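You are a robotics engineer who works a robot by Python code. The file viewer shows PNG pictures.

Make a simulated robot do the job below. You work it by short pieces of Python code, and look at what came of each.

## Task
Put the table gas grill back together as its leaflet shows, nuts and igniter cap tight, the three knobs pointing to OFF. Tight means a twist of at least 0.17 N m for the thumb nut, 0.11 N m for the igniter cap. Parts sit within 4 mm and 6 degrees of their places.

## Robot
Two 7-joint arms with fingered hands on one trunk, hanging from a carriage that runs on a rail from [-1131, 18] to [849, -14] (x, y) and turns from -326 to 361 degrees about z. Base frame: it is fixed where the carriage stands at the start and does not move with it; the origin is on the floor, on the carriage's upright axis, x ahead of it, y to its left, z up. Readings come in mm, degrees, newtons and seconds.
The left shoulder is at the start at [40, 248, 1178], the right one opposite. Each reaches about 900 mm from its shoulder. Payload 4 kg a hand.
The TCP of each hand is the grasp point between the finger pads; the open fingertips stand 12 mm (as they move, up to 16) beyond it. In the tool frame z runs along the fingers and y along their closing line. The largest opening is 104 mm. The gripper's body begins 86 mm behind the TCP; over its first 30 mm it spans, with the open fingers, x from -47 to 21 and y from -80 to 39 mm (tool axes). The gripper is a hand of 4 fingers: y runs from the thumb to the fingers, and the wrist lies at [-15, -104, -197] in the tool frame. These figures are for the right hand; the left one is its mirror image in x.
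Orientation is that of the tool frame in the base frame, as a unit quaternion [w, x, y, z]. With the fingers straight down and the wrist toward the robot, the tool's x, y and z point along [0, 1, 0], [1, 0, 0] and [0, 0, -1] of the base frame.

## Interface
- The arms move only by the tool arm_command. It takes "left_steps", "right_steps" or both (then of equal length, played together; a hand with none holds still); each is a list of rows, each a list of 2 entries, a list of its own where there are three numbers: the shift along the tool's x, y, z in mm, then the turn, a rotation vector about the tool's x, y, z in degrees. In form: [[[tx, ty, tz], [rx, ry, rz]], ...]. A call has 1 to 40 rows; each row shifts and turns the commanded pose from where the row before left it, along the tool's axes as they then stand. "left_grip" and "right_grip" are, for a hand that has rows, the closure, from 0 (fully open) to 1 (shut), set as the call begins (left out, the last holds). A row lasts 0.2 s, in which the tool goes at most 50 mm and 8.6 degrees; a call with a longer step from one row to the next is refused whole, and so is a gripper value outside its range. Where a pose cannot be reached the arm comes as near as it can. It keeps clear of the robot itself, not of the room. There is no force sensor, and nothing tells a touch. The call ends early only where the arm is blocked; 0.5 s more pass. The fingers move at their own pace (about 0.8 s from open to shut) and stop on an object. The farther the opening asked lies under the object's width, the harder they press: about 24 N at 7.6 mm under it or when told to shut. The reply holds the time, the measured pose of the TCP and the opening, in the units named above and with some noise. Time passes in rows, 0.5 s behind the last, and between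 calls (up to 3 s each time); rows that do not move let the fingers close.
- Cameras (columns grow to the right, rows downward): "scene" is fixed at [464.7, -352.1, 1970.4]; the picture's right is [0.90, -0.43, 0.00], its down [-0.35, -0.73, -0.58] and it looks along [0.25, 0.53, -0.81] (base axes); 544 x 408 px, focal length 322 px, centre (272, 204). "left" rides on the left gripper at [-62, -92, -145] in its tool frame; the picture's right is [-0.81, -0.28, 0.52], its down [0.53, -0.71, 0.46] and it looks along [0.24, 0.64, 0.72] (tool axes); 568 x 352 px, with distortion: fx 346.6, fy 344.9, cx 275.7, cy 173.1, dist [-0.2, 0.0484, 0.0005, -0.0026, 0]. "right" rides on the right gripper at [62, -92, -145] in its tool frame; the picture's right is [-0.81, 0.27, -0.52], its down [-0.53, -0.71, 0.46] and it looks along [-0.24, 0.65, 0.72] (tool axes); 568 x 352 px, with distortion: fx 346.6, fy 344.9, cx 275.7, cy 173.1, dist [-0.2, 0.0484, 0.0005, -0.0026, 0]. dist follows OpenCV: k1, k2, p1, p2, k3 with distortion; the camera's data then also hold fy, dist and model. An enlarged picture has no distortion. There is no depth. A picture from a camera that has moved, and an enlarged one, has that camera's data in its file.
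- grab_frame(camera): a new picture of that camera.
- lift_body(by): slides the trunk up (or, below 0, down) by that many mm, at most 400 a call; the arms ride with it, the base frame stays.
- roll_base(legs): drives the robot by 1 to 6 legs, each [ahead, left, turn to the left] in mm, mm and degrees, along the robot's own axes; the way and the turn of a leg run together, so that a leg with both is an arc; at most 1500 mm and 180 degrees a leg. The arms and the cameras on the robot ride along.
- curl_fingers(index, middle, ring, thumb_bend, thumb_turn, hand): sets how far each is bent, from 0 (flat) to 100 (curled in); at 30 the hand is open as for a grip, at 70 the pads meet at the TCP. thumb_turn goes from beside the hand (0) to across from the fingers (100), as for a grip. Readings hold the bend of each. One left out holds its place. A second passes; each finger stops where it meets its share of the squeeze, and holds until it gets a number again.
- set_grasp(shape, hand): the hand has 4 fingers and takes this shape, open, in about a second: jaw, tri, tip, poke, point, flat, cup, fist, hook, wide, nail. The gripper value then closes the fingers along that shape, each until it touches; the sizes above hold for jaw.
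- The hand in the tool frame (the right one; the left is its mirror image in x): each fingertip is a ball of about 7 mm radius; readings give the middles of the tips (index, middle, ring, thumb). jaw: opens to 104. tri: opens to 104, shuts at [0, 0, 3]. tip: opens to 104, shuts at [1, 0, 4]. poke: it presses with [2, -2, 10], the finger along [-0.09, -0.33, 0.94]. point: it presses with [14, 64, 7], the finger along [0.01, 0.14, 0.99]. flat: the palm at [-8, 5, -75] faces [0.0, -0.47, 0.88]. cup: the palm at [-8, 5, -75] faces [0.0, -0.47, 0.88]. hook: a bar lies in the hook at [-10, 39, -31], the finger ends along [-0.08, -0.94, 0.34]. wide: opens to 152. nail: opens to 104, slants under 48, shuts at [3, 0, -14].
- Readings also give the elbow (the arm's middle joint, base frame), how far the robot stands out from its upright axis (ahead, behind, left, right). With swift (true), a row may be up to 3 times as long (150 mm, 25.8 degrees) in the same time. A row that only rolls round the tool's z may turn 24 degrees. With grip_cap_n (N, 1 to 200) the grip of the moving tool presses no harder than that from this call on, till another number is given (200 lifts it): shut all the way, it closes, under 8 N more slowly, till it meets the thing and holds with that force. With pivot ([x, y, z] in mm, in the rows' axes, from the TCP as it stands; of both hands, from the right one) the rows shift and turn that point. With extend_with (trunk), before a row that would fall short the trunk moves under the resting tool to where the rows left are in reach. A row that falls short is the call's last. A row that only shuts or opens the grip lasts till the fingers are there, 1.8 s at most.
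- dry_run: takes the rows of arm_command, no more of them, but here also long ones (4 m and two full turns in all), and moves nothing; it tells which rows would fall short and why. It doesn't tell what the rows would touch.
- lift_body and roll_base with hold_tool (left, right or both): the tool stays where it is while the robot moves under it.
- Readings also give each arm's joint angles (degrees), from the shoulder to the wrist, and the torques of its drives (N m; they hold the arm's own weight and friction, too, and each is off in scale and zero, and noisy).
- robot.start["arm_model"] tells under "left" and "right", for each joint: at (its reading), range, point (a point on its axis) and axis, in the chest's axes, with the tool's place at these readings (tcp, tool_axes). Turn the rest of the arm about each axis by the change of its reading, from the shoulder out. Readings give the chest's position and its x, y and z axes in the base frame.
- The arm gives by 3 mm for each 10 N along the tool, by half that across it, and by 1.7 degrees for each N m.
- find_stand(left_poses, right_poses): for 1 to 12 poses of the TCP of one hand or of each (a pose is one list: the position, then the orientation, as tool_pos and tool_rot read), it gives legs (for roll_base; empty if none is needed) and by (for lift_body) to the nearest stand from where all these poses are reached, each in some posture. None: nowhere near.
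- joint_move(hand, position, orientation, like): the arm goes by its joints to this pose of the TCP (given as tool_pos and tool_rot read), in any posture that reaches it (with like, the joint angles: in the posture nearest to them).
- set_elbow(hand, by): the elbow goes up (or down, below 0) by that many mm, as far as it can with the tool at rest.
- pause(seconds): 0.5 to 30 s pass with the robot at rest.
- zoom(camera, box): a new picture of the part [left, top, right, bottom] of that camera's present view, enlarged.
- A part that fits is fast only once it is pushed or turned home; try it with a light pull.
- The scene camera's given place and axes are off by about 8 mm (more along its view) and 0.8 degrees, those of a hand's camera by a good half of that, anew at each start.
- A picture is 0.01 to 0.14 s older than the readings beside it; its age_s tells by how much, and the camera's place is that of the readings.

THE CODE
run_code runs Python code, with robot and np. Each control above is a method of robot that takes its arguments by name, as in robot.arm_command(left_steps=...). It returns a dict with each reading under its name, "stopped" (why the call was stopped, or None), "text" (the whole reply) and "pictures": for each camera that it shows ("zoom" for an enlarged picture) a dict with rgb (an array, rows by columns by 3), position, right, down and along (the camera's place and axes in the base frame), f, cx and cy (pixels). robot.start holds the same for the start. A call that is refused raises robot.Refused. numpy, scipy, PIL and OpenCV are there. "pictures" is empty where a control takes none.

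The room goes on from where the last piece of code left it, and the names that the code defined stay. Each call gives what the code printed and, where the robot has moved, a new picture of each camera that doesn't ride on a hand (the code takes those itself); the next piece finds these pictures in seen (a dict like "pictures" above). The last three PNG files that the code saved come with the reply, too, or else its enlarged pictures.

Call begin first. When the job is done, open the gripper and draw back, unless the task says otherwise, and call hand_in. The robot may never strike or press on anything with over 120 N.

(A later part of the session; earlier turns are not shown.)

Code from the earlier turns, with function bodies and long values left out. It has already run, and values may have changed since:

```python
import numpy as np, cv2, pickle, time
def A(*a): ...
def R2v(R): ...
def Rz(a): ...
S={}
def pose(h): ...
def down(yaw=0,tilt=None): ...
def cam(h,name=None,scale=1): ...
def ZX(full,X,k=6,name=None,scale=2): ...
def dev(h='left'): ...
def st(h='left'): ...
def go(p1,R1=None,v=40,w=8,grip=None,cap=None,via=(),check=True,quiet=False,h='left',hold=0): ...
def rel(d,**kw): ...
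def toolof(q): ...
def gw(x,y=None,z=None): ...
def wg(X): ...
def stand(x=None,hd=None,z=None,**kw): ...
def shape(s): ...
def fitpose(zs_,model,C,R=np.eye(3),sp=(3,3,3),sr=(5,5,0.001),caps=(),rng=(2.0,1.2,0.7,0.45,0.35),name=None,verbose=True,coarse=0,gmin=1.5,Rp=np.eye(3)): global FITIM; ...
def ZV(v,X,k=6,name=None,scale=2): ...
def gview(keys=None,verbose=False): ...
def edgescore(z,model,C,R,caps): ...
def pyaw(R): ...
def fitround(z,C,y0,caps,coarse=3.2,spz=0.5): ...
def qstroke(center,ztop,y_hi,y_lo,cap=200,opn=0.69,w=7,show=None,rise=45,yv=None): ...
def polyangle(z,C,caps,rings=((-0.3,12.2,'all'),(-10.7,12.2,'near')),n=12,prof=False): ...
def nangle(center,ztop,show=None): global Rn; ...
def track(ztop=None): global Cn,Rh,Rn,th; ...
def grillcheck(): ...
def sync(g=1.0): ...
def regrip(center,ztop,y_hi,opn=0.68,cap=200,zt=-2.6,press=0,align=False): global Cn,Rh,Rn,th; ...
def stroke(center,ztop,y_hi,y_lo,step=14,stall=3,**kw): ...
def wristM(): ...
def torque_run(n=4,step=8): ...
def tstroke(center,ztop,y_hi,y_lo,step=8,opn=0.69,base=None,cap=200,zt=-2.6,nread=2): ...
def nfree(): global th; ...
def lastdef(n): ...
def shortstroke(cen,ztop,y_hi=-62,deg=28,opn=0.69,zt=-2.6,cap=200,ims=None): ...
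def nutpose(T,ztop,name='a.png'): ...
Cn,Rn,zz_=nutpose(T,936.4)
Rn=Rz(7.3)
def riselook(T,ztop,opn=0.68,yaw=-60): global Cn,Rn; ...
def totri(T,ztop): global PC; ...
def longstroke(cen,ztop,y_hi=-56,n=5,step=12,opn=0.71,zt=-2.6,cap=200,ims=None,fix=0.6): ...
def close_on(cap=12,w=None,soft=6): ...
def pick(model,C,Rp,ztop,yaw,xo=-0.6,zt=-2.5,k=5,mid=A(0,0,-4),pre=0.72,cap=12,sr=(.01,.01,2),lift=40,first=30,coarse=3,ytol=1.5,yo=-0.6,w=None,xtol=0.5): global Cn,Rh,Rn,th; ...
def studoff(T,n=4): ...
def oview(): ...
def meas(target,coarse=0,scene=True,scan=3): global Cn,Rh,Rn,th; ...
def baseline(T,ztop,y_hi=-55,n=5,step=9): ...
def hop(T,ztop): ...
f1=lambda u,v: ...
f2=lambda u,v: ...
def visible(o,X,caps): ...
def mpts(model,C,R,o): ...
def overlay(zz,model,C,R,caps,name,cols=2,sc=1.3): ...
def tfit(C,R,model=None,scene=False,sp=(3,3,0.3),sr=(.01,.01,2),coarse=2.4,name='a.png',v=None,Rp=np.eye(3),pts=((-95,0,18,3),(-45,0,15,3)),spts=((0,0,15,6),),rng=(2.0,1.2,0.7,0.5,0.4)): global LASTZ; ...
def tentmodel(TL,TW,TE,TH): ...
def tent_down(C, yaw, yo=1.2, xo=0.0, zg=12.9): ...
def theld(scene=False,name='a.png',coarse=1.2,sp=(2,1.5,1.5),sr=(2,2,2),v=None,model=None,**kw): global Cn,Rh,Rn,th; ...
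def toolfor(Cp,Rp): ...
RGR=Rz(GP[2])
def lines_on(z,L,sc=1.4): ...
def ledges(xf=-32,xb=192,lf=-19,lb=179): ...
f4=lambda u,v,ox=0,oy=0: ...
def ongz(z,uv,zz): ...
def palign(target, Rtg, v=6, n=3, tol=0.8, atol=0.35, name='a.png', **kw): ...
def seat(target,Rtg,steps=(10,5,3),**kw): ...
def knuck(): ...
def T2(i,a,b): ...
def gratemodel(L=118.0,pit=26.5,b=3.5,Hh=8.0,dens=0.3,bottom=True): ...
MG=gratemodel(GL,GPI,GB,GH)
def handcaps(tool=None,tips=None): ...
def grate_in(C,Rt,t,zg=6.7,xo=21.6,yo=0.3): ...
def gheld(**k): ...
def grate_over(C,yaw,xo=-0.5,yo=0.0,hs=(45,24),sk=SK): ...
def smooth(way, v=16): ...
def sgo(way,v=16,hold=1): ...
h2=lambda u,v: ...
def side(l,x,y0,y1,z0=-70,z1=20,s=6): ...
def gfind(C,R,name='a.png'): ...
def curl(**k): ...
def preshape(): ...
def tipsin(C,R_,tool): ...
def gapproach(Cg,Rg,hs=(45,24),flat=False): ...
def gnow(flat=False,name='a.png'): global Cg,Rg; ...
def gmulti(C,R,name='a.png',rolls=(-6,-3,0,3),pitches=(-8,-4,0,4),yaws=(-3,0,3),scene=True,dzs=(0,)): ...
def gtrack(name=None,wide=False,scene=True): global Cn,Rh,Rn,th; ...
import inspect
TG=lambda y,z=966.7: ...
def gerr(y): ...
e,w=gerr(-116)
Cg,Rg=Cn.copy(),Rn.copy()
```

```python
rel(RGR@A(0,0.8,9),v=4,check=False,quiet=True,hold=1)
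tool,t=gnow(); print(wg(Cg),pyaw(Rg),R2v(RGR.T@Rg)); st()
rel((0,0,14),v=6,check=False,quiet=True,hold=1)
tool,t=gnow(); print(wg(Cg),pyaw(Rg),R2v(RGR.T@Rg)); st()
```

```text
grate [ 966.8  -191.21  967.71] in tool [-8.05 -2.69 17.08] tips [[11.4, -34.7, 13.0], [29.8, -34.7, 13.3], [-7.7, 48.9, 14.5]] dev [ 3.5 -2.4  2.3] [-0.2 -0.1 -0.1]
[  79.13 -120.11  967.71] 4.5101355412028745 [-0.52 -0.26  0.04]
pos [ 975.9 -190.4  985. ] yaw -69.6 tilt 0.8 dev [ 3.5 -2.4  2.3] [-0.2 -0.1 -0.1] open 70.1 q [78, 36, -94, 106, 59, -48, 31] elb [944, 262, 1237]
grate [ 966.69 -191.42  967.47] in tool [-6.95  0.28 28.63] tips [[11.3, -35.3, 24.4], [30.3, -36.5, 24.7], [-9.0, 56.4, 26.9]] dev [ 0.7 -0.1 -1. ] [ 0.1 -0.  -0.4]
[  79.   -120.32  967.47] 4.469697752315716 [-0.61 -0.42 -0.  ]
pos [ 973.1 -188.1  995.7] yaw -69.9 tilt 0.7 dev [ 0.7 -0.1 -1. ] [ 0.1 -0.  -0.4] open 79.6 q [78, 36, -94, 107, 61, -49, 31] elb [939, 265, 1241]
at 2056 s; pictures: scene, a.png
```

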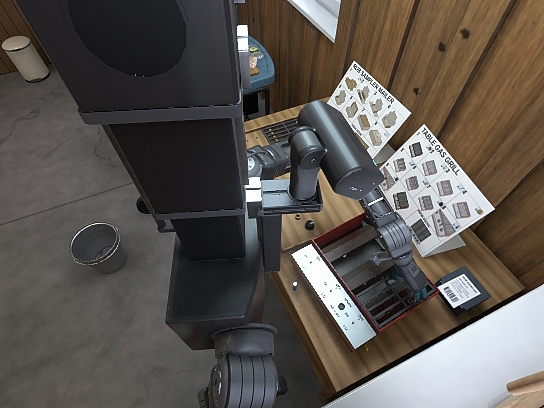

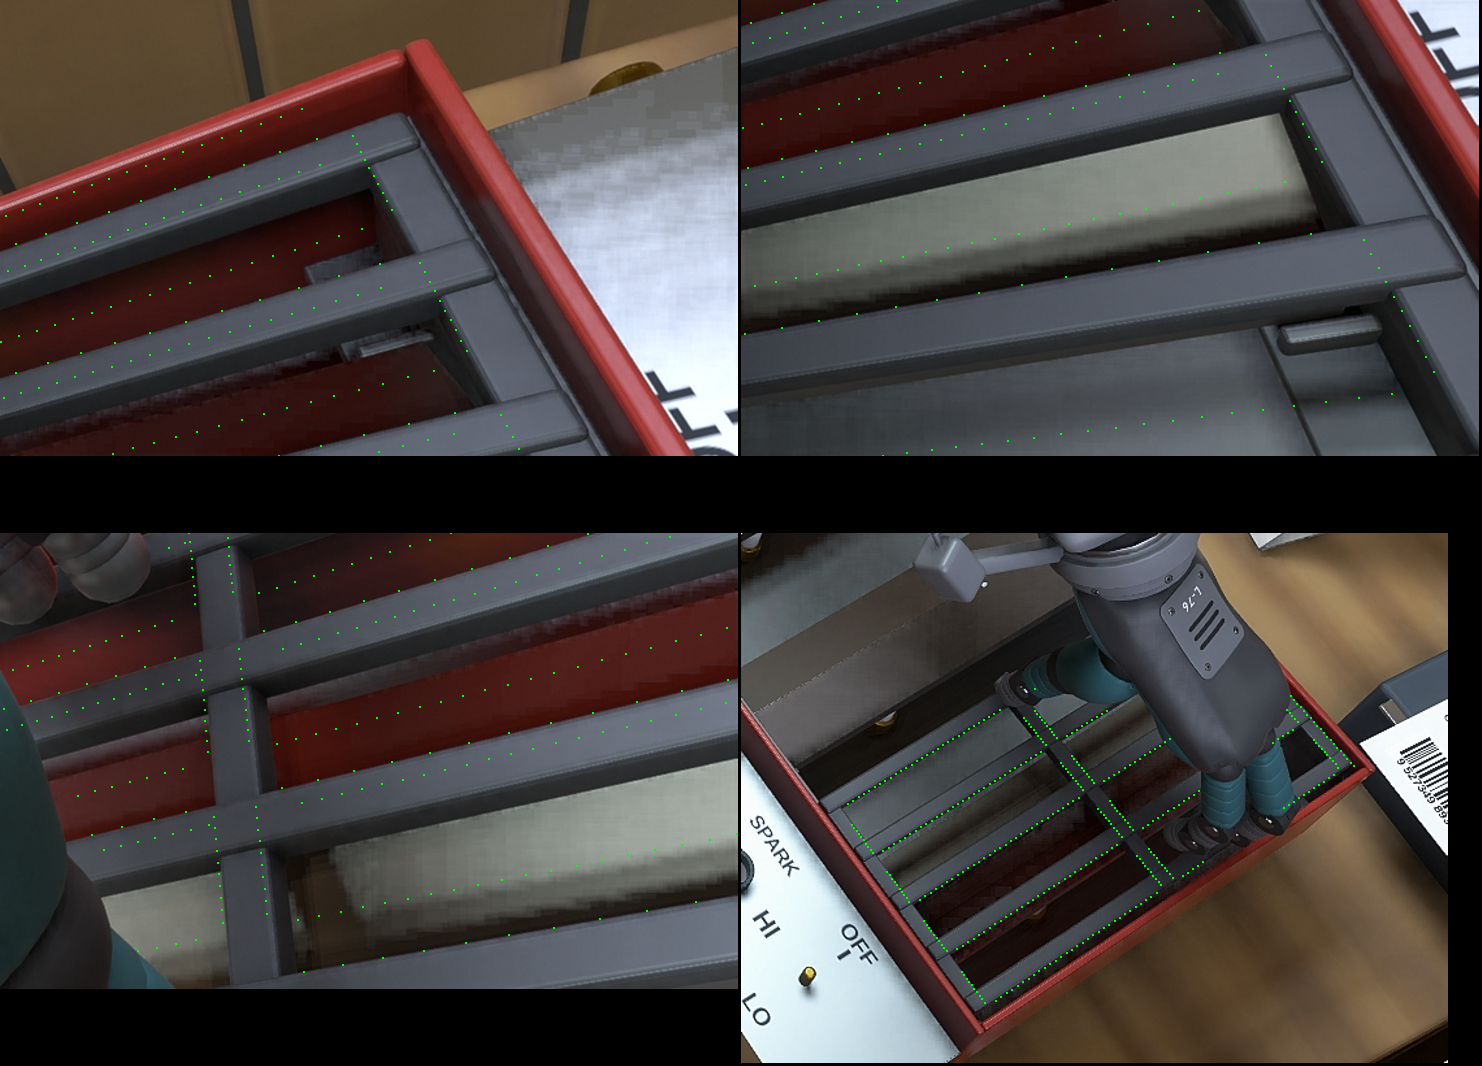

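```python
def gseat(y0,name='a.png',dys=np.arange(-6,16.1,1.0)):
    v=gview(); s=cam('scene'); tool=toolof(v['full']); caps=handcaps(tool); C=TG(y0,967.5)
    zz=[ZV(v,C+RGR@A(-100,-25,4),2.6),ZV(v,C+RGR@A(-20,0,4),2.5),ZX(s,C,5)]
    best=[]
    for dy in dys:
        for dx in (-2,0,2):
            for da in (-1.5,0,1.5):
                best.append((sum(edgescore(z,MG,C+RGR@A(dx,dy,0),Rz(da)@RGR,[]) for z in zz),dx,dy,da))
    best.sort(reverse=True); res=[]
    for _,dx,dy,da in best[:4]:
        C1,R1=fitpose(zz,MG,C+RGR@A(dx,dy,0),Rz(da)@RGR,sp=(2,2,2),sr=(1,1,1.5),caps=caps,verbose=False,rng=(2,1.2,0.7,0.5)); res.append((sum(edgescore(z,MG,C1,R1,caps) for z in zz),C1,R1))
    sc,C1,R1=max(res,key=lambda r:r[0]); overlay(zz,MG,C1,R1,caps,name)
    print('score',[round(float(r[0]),2) for r in res],wg(C1),R2v(RGR.T@R1)); return C1,R1
print(S['left_bend'],S['left_fingertips'])
rel((0,0,15),v=12,check=False,quiet=True,hold=1)
Cg,Rg=gseat(-116)
```

```text
[47.0, 42.0, 100.0, 34.0, 97.0] [[-6.1, 37.0, 3.8], [11.9, 43.3, 3.1], [25.9, -4.3, -66.3], [-0.8, -56.8, 2.3]]
score [7.9, 7.9, 7.9, 7.93] [  77.95 -112.31  970.26] [ 0.88 -0.47  0.12]
at 2057 s; pictures: scene, a.png
```

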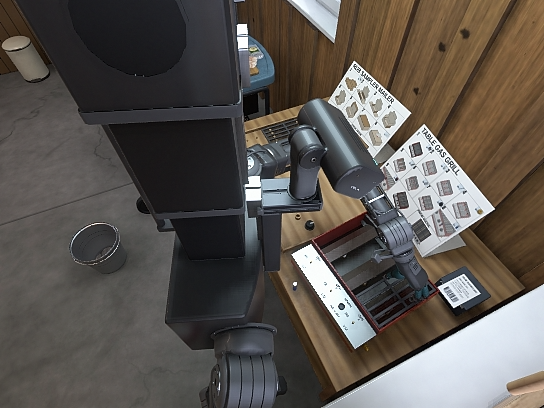

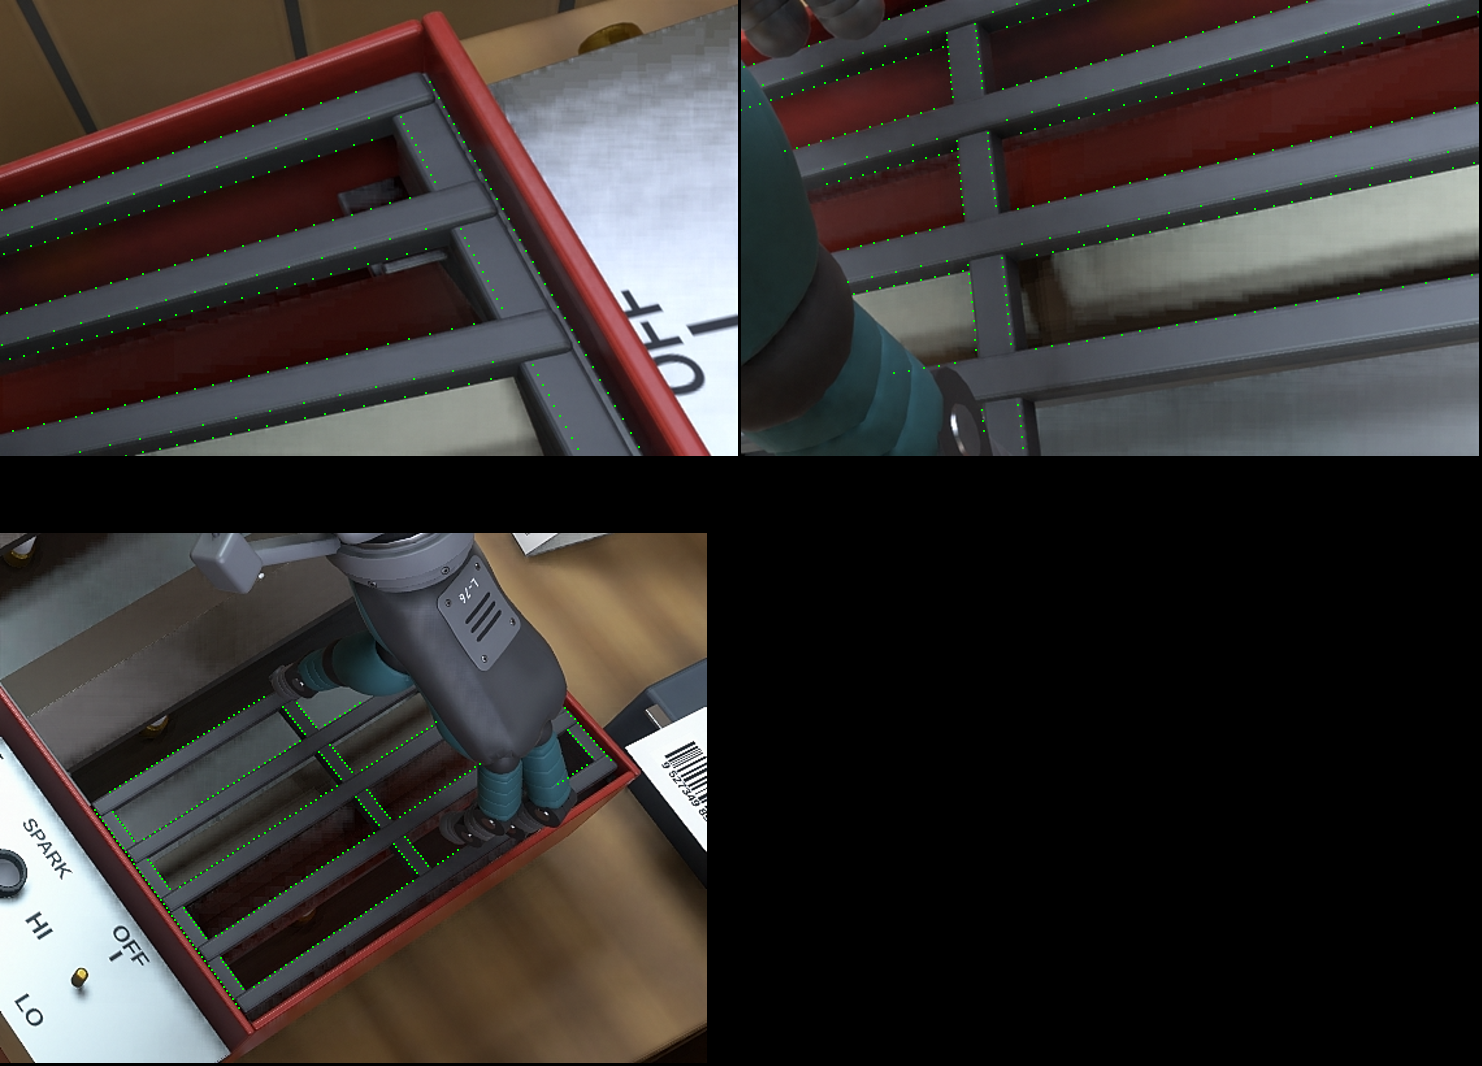

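```python
sync(); rel((0,0,25),v=25,check=False,quiet=True)
shape('poke'); print(S['left_fingertips'],S['left_bend'])
R=RGR@down(-80)
tipl=A(S['left_fingertips'][0]); 
def tipat(P,R): return A(P)-R@tipl
go(tipat(gw(78.3,-42,1000),R),R,v=30,hold=1); st()
Cg,Rg=gseat(-116)
```

```text
[[-2.0, 4.2, 4.0], [9.5, -2.4, -44.7], [25.2, -7.4, -51.7], [-11.9, 1.1, -38.3]] [69.0, 92.0, 93.0, 100.0, 94.0]
pos [ 960.9 -109.4 1001.6] yaw -75.5 tilt 0.3 dev [ 0.1 -0.6 -2.4] [ 0.1 -0.2  0. ] open 0.0 q [78, 50, -94, 118, 65, -47, 20] elb [921, 344, 1254]
pos [ 960.9 -109.4 1001.6] yaw -75.5 tilt 0.3 dev [ 0.1 -0.6 -2.4] [ 0.1 -0.2  0. ] open 0.0 q [78, 50, -94, 118, 65, -47, 20] elb [921, 344, 1254]
score [9.48, 9.52, 9.48, 9.52] [  78.69 -112.15  968.74] [ 0.2  -0.11  0.04]
at 2060 s; pictures: scene, a.png
```

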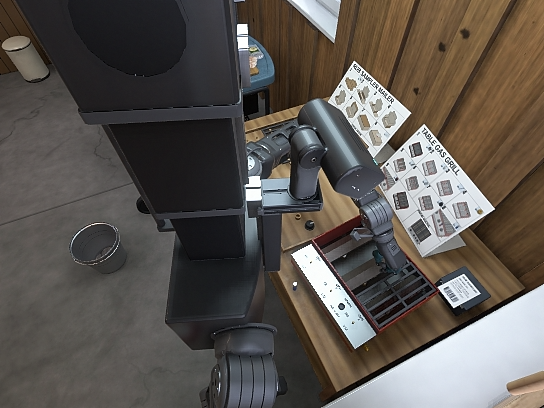

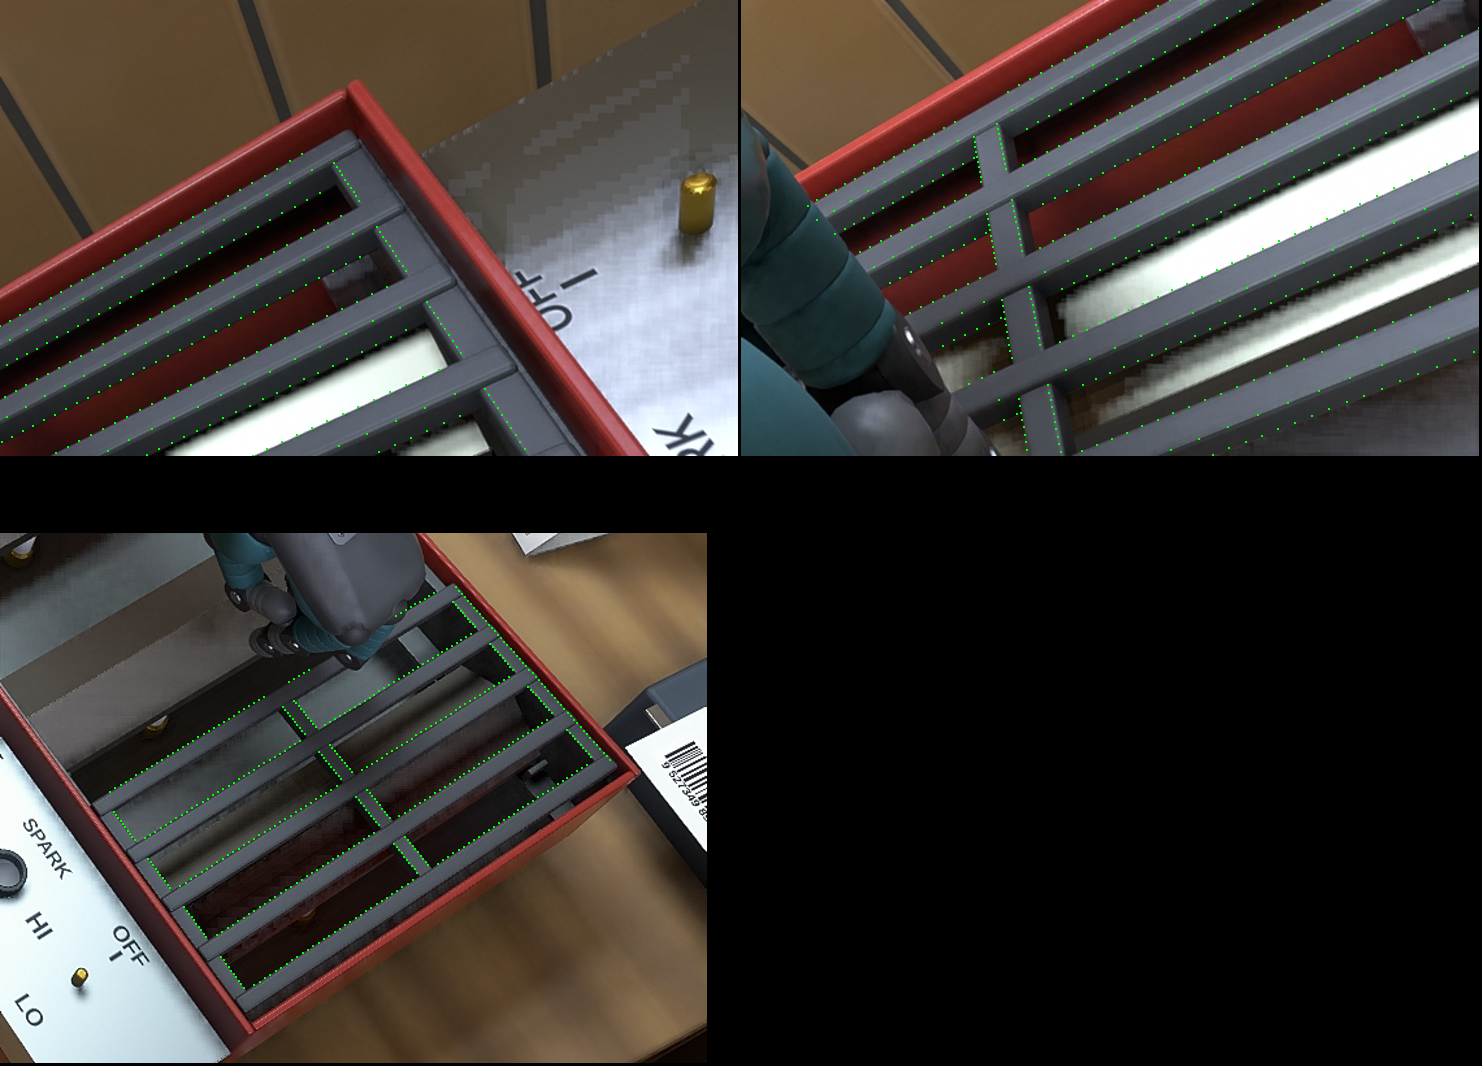

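```python
ZG=968.6
TG=lambda y,z=ZG: gw(78.3,y,z)
go(tipat(gw(78.3,-42,974),R),R,v=15,check=False,hold=1,quiet=True)
go(tipat(gw(78.3,-50,974),R),R,v=4,check=False,hold=1,quiet=True); st()
Cg,Rg=gseat(-116,dys=np.arange(-3,5.1,1))
tp=pose()[0]+pose()[1]@A(S['left_fingertips'][0]); print('tip',wg(tp))
```

```text
pos [ 962.1 -115.2  976.7] yaw -75.4 tilt 0.3 dev [ 0.7  1.6 -1.3] [ 0.1 -0.2  0.1] open 0.0 q [77, 48, -96, 116, 62, -45, 22] elb [922, 332, 1244]
score [9.42, 9.44, 9.44, 9.42] [  79.11 -112.17  968.6 ] [-0.04  0.    0.  ]
Traceback (most recent call last):
  File "code223", line 6, in <module>
    tp=pose()[0]+pose()[1]@A(S['left_fingertips'][0]); print('tip',wg(tp))
       ~~~~^^
TypeError: pose() missing 1 required positional argument: 'h'
at 2062 s; pictures: scene, a.png
```

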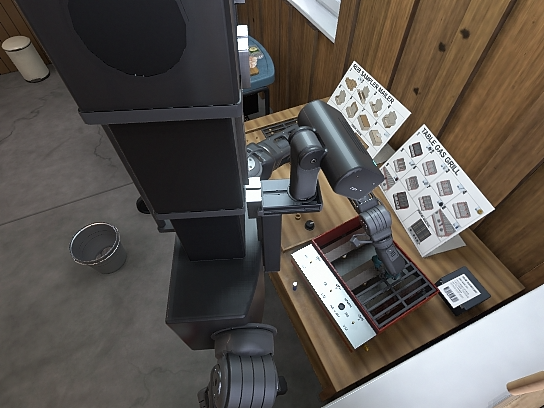

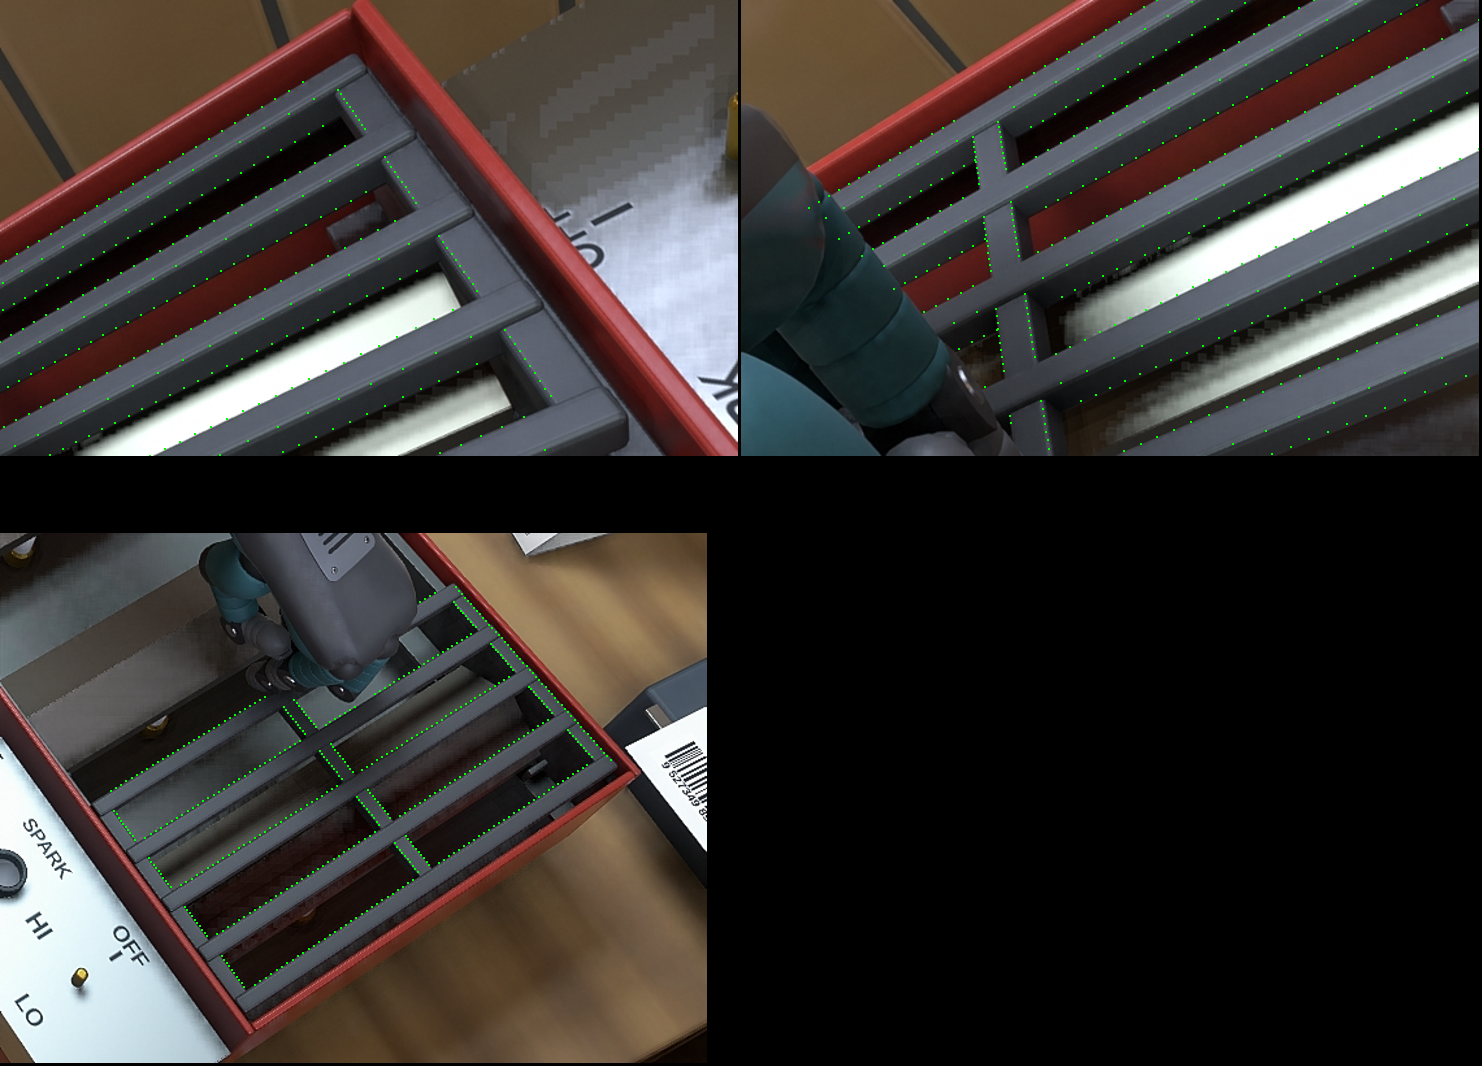

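```python
def tipw():
    p,R_=pose('left'); return wg(p+R_@A(S['left_fingertips'][0]))
print(tipw())
rel(RGR@A(0,-5,0),v=3,check=False,hold=1,quiet=True); st(); print(tipw())
Cg,Rg=gseat(-116,dys=np.arange(-3,5.1,1))
```

```text
[ 77.69 -44.24 973.49]
pos [ 965.  -119.2  976.5] yaw -75.5 tilt 0.3 dev [ 3.2  2.6 -1.5] [ 0.3 -0.2  0. ] open 0.0 q [77, 48, -96, 116, 62, -45, 22] elb [926, 327, 1244]
[ 79.42 -46.56 973.99]
score [9.27, 9.27, 9.27, 9.27] [  79.   -112.12  968.86] [-0.   -0.07 -0.01]
at 2063 s; pictures: scene, a.png
```

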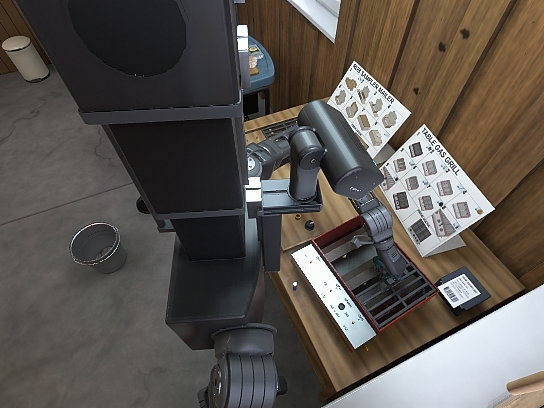

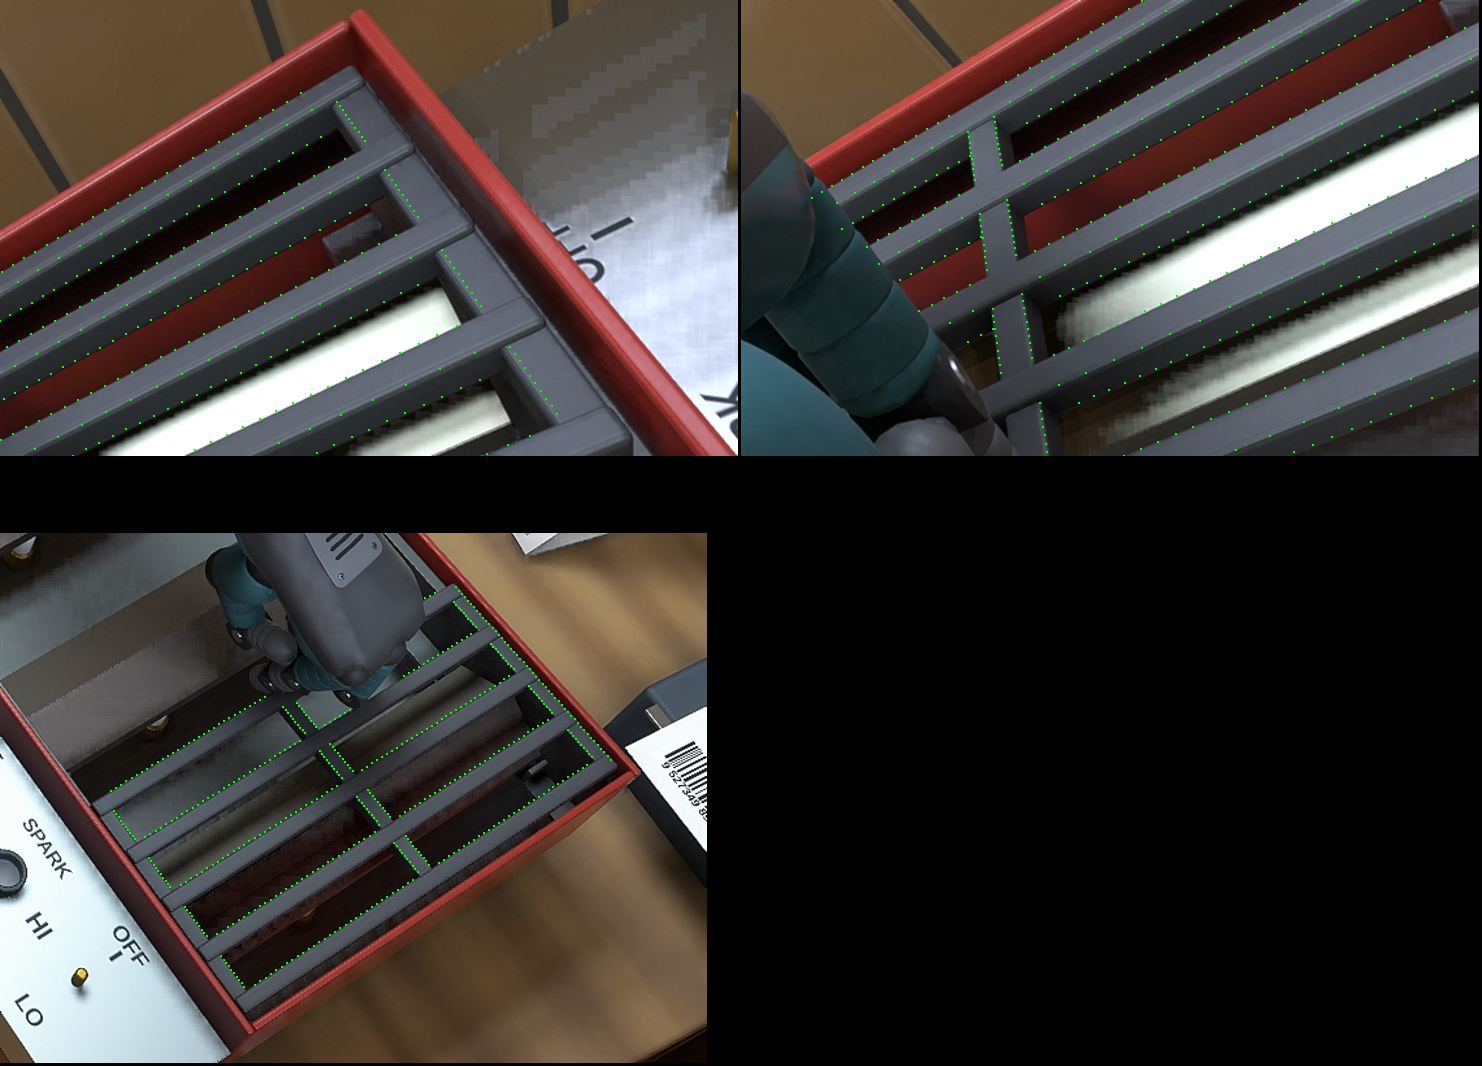

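```python
rel(RGR@A(-1,-6,0),v=3,check=False,hold=1,quiet=True); st(); print(tipw(),S['left_fingertips'][0])
Cg,Rg=gseat(-116,dys=np.arange(-3,5.1,1))
```

```text
pos [ 962.9 -125.   977.2] yaw -75.5 tilt 0.3 dev [ 1.6  2.9 -0.8] [ 0.3 -0.2  0. ] open 0.0 q [77, 47, -96, 115, 62, -45, 22] elb [928, 322, 1244]
[ 77.03 -51.34 975.1 ] [-2.9, -3.0, 2.1]
score [9.0, 9.0, 8.99, 9.0] [  78.52 -116.65  968.71] [ 0.16 -0.11  0.2 ]
at 2064 s; pictures: scene, a.png
```

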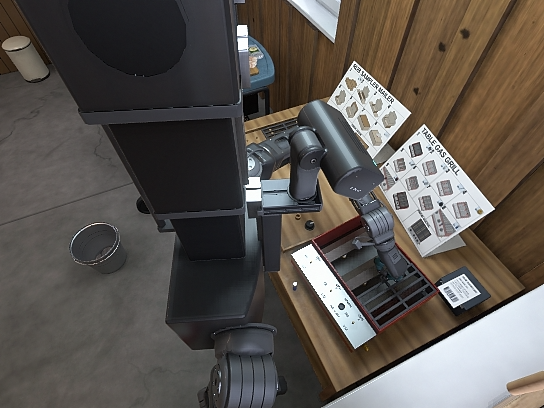

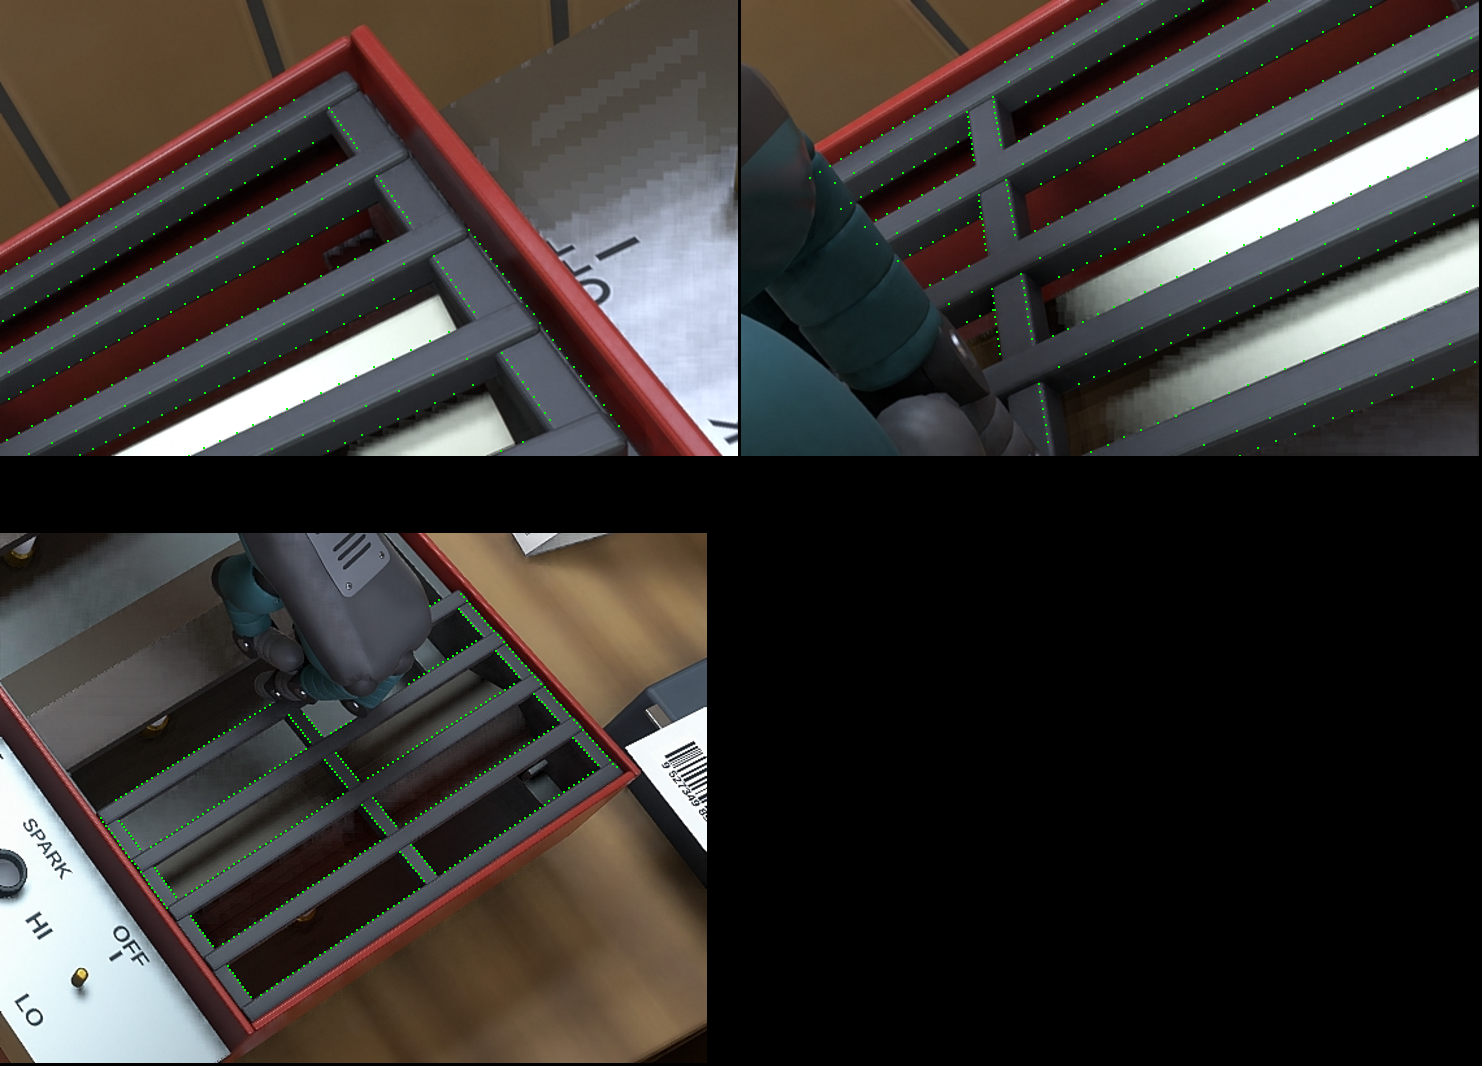

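```python
rel(RGR@A(0,10,0),v=10,check=False,quiet=True); rel((0,0,60),v=25,check=False,quiet=True)
sync(); shape('tri')
R=RGR@down(-80); go(gw(70,75,1060),R,v=35,hold=1,quiet=True); st()
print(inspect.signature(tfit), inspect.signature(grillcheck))
for y in (0,116):
    C_,R_,tool=tfit(gw(78.3,y,929.3),RGR,scene=True,v=gview(),name='a.png' if y==0 else 'b.png'); print(y,wg(C_),R2v(RGR.T@R_))
```

```text
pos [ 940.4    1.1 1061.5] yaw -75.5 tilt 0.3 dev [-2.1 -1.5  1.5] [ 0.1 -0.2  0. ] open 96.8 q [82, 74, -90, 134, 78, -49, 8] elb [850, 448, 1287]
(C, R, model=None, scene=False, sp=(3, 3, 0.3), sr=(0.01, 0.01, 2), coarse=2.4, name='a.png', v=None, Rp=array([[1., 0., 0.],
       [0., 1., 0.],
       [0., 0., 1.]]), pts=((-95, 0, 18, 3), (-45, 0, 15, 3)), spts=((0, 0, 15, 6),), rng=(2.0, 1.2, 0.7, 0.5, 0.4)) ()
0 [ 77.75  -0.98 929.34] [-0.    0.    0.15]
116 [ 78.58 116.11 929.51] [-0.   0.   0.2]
at 2072 s; pictures: scene, a.png, b.png
```

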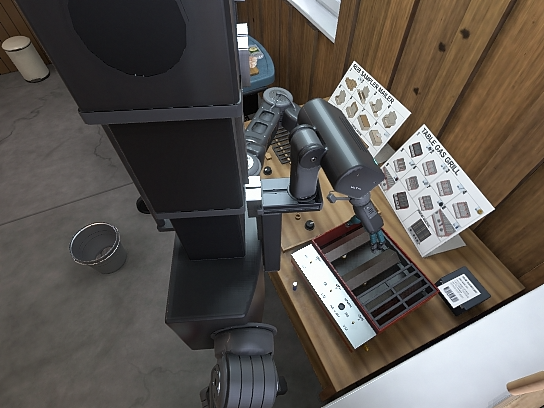

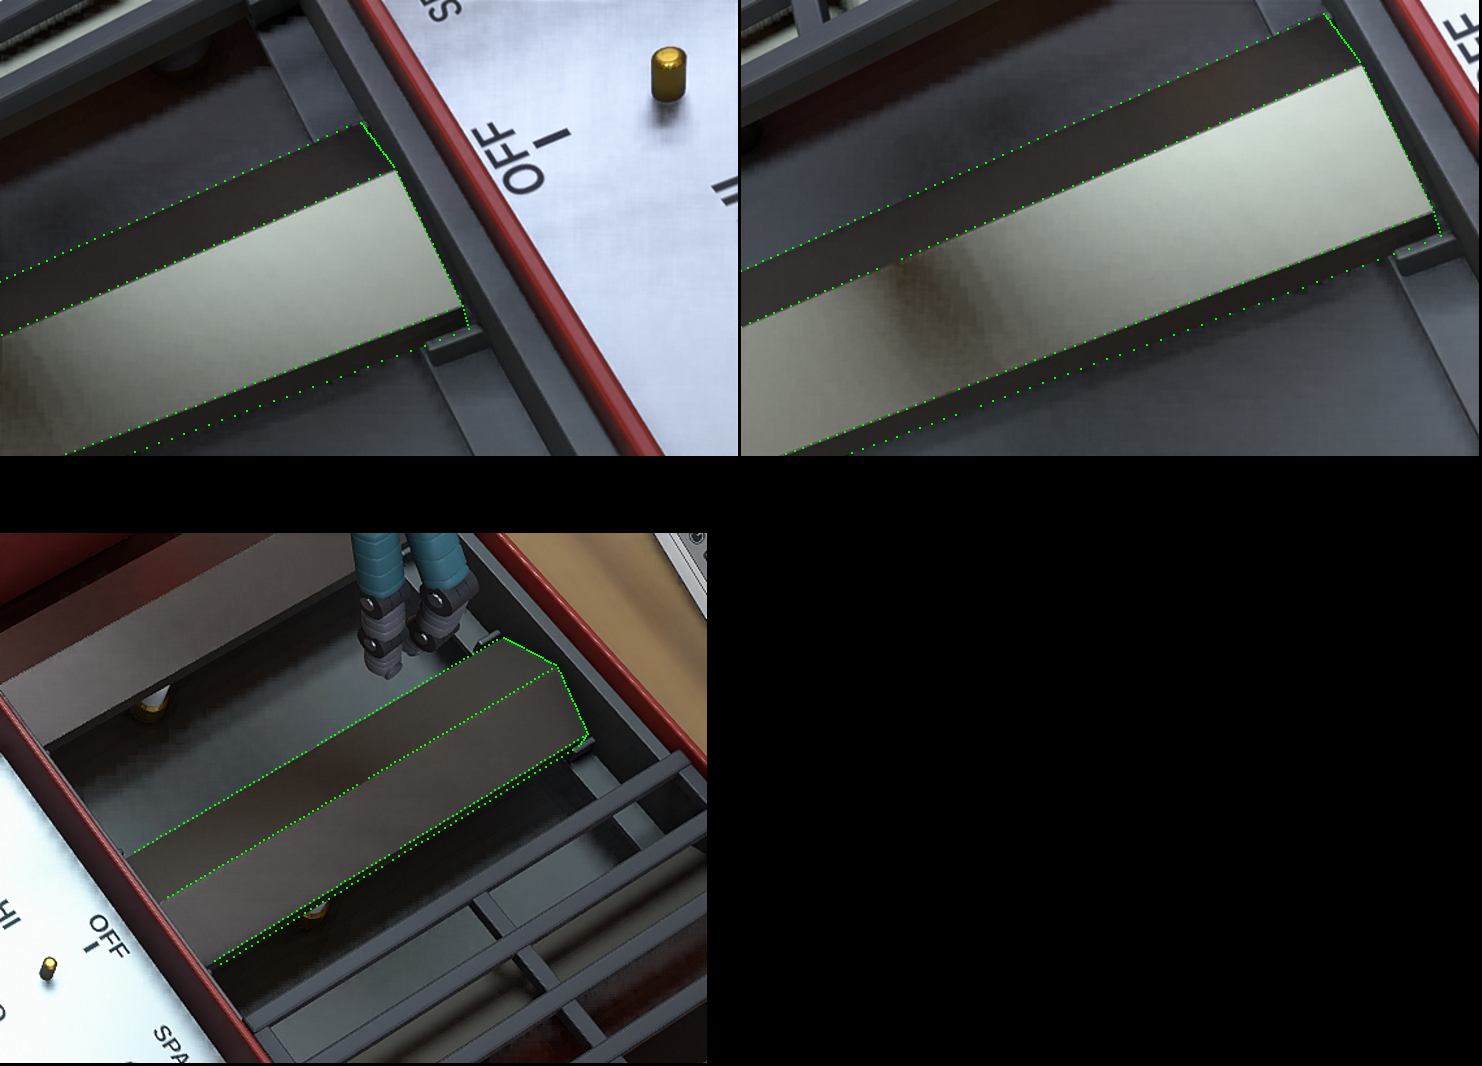

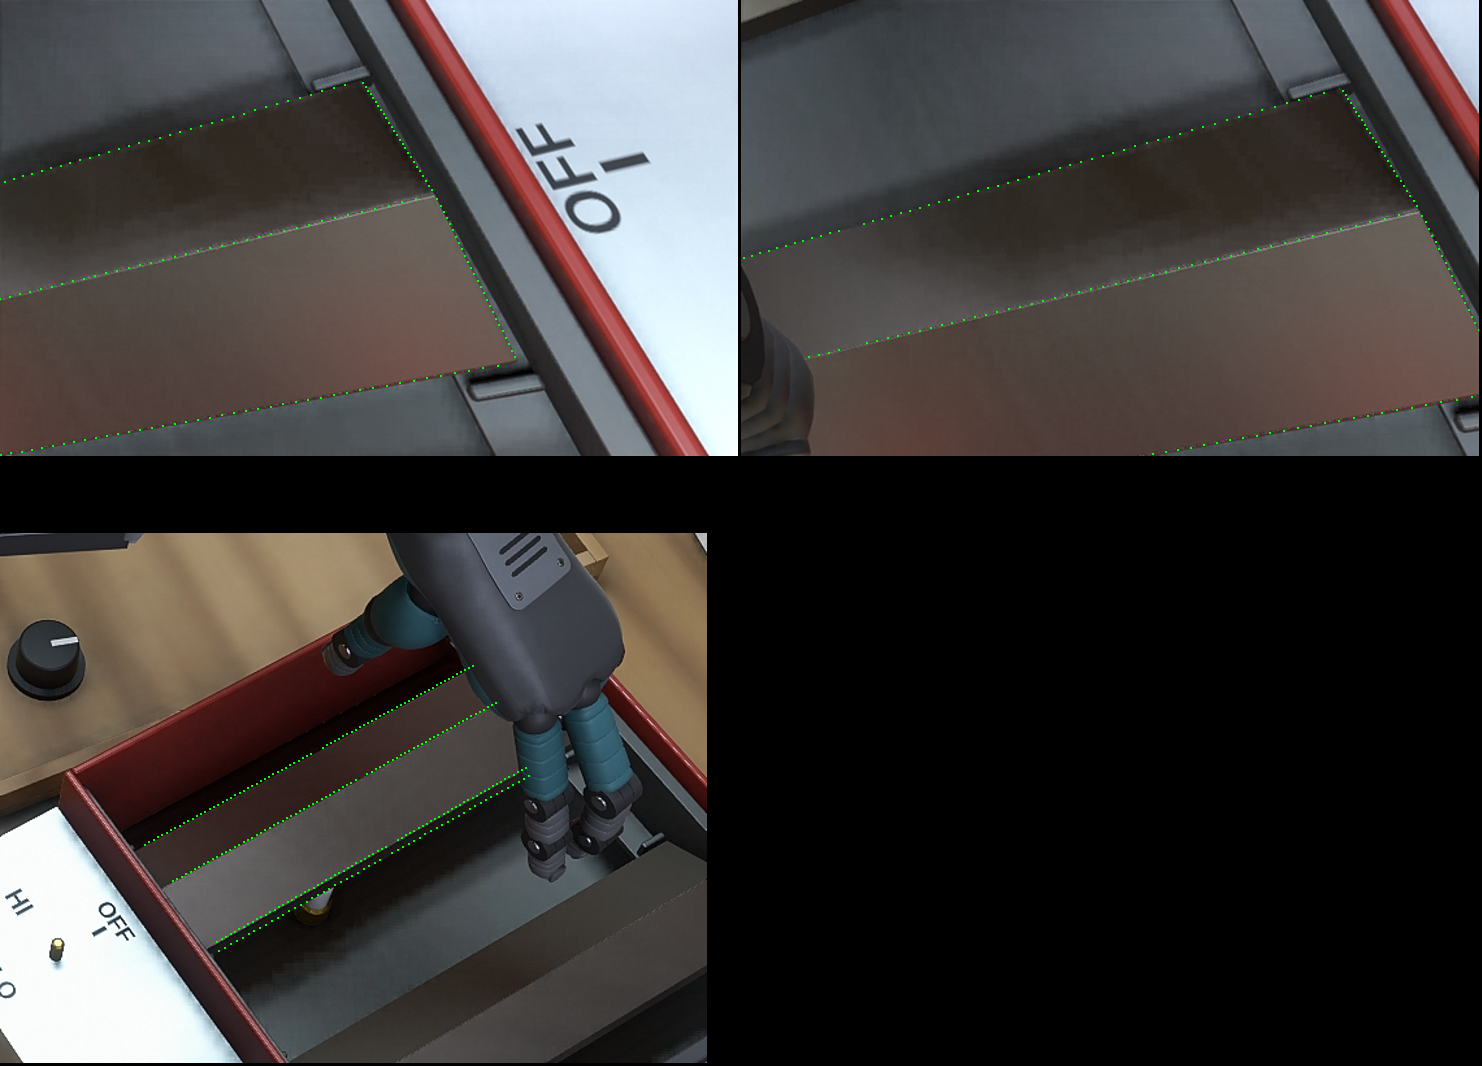

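```python
stand(x=455)
R=down(-70)
sync(); go((965,20,1040),R,v=35,quiet=True); st()
for p in [(1000,130,1040),(1040,240,1020),(1045,350,970),(1045,470,970),(1045,594,970)]:
    go(p,R,v=35,quiet=True); st()
```

```text
base [456.0, -5.2, -21.2] [454.0, -7.7, 1304.1]
pos [ 894.6    2.9 1060.9] yaw -75.5 tilt 0.3 dev [-0.3  0.1  0.4] [ 0. -0. -0.] open 96.8 q [82, 74, -90, 134, 78, -49, 8] elb [805, 450, 1286]
pos [ 966.4   19.4 1041.4] yaw -69.9 tilt 0.2 dev [ 1.4 -0.6  1.4] [-0.1 -0.1  0.1] open 96.8 q [80, 72, -90, 123, 81, -47, 2] elb [809, 445, 1280]
pos [1001.3  129.  1040. ] yaw -70.0 tilt 0.3 dev [ 1.3 -1.   0. ] [-0.2 -0.3  0. ] open 96.8 q [77, 86, -87, 118, 98, -46, -24] elb [745, 490, 1295]
pos [1037.4  239.8 1020.4] yaw -70.0 tilt 0.3 dev [-2.6 -0.2  0.4] [-0.2 -0.2  0. ] open 96.8 q [73, 92, -87, 105, 116, -49, -50] elb [714, 506, 1300]
pos [1044.5  350.3  969.8] yaw -70.0 tilt 0.3 dev [-0.5  0.3 -0.2] [-0.2 -0.2  0. ] open 96.8 q [68, 95, -91, 90, 131, -50, -75] elb [700, 514, 1301]
pos [1044.5  470.4  970.4] yaw -70.0 tilt 0.3 dev [-0.5  0.4  0.4] [-0.2 -0.2  0. ] open 96.8 q [66, 95, -92, 70, 142, -63, -94] elb [706, 513, 1301]
pos [1045.5  591.9  968.7] yaw -70.0 tilt 0.3 dev [ 0.5 -2.1 -1.3] [-0.2 -0.3  0. ] open 96.8 q [61, 80, -93, 27, 152, -85, -113] elb [765, 478, 1260]
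at 2085 s; pictures: scene
```

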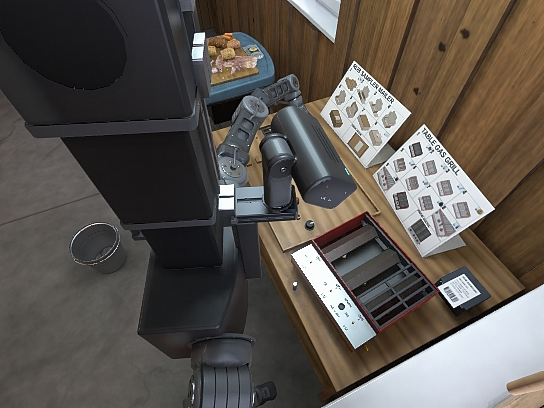

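```python
am=robot.start['arm_model']['left']
print([ (j['range']) for j in am['joints']] if 'joints' in am else am)
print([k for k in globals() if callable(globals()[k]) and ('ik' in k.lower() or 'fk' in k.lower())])
print({k:S[k] for k in S if 'chest' in k or 'base' in k})
import scipy.spatial.transform as sst
def quat(R): 
    q=sst.Rotation.from_matrix(R).as_quat(); return [float(q[3]),float(q[0]),float(q[1]),float(q[2])]
for yw in (-70,110):
    for p in [(1045,594,885),(1047,729,885),(1047,729,930)]:
        r=robot.find_stand(left_poses=[list(map(float,p))+quat(down(yw))]); print(yw,p,r['text'][:200])
```

```text
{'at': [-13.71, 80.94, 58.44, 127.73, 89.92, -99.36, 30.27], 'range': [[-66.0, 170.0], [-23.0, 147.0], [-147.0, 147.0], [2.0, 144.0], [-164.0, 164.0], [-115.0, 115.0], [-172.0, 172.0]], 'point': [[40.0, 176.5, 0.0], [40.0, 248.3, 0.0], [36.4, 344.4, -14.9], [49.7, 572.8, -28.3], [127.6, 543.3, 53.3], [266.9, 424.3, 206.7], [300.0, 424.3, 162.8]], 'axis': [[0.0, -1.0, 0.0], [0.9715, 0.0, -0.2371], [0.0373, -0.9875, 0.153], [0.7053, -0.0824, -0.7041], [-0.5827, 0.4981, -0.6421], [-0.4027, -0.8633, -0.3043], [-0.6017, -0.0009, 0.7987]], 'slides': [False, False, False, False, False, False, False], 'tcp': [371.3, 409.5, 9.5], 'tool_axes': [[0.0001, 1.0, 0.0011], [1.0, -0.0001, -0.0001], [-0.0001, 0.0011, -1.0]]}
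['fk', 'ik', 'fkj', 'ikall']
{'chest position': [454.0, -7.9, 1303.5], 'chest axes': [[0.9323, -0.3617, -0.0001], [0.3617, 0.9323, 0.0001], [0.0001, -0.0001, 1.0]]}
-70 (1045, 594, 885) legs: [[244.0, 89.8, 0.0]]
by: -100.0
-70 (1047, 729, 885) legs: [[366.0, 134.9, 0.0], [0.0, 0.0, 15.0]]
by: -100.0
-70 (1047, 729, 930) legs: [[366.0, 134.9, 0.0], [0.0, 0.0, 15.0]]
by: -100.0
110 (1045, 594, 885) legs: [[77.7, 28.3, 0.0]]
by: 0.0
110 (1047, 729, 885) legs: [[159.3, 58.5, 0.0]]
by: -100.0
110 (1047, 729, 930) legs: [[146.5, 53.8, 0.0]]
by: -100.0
at 2087 s; pictures: scene
```

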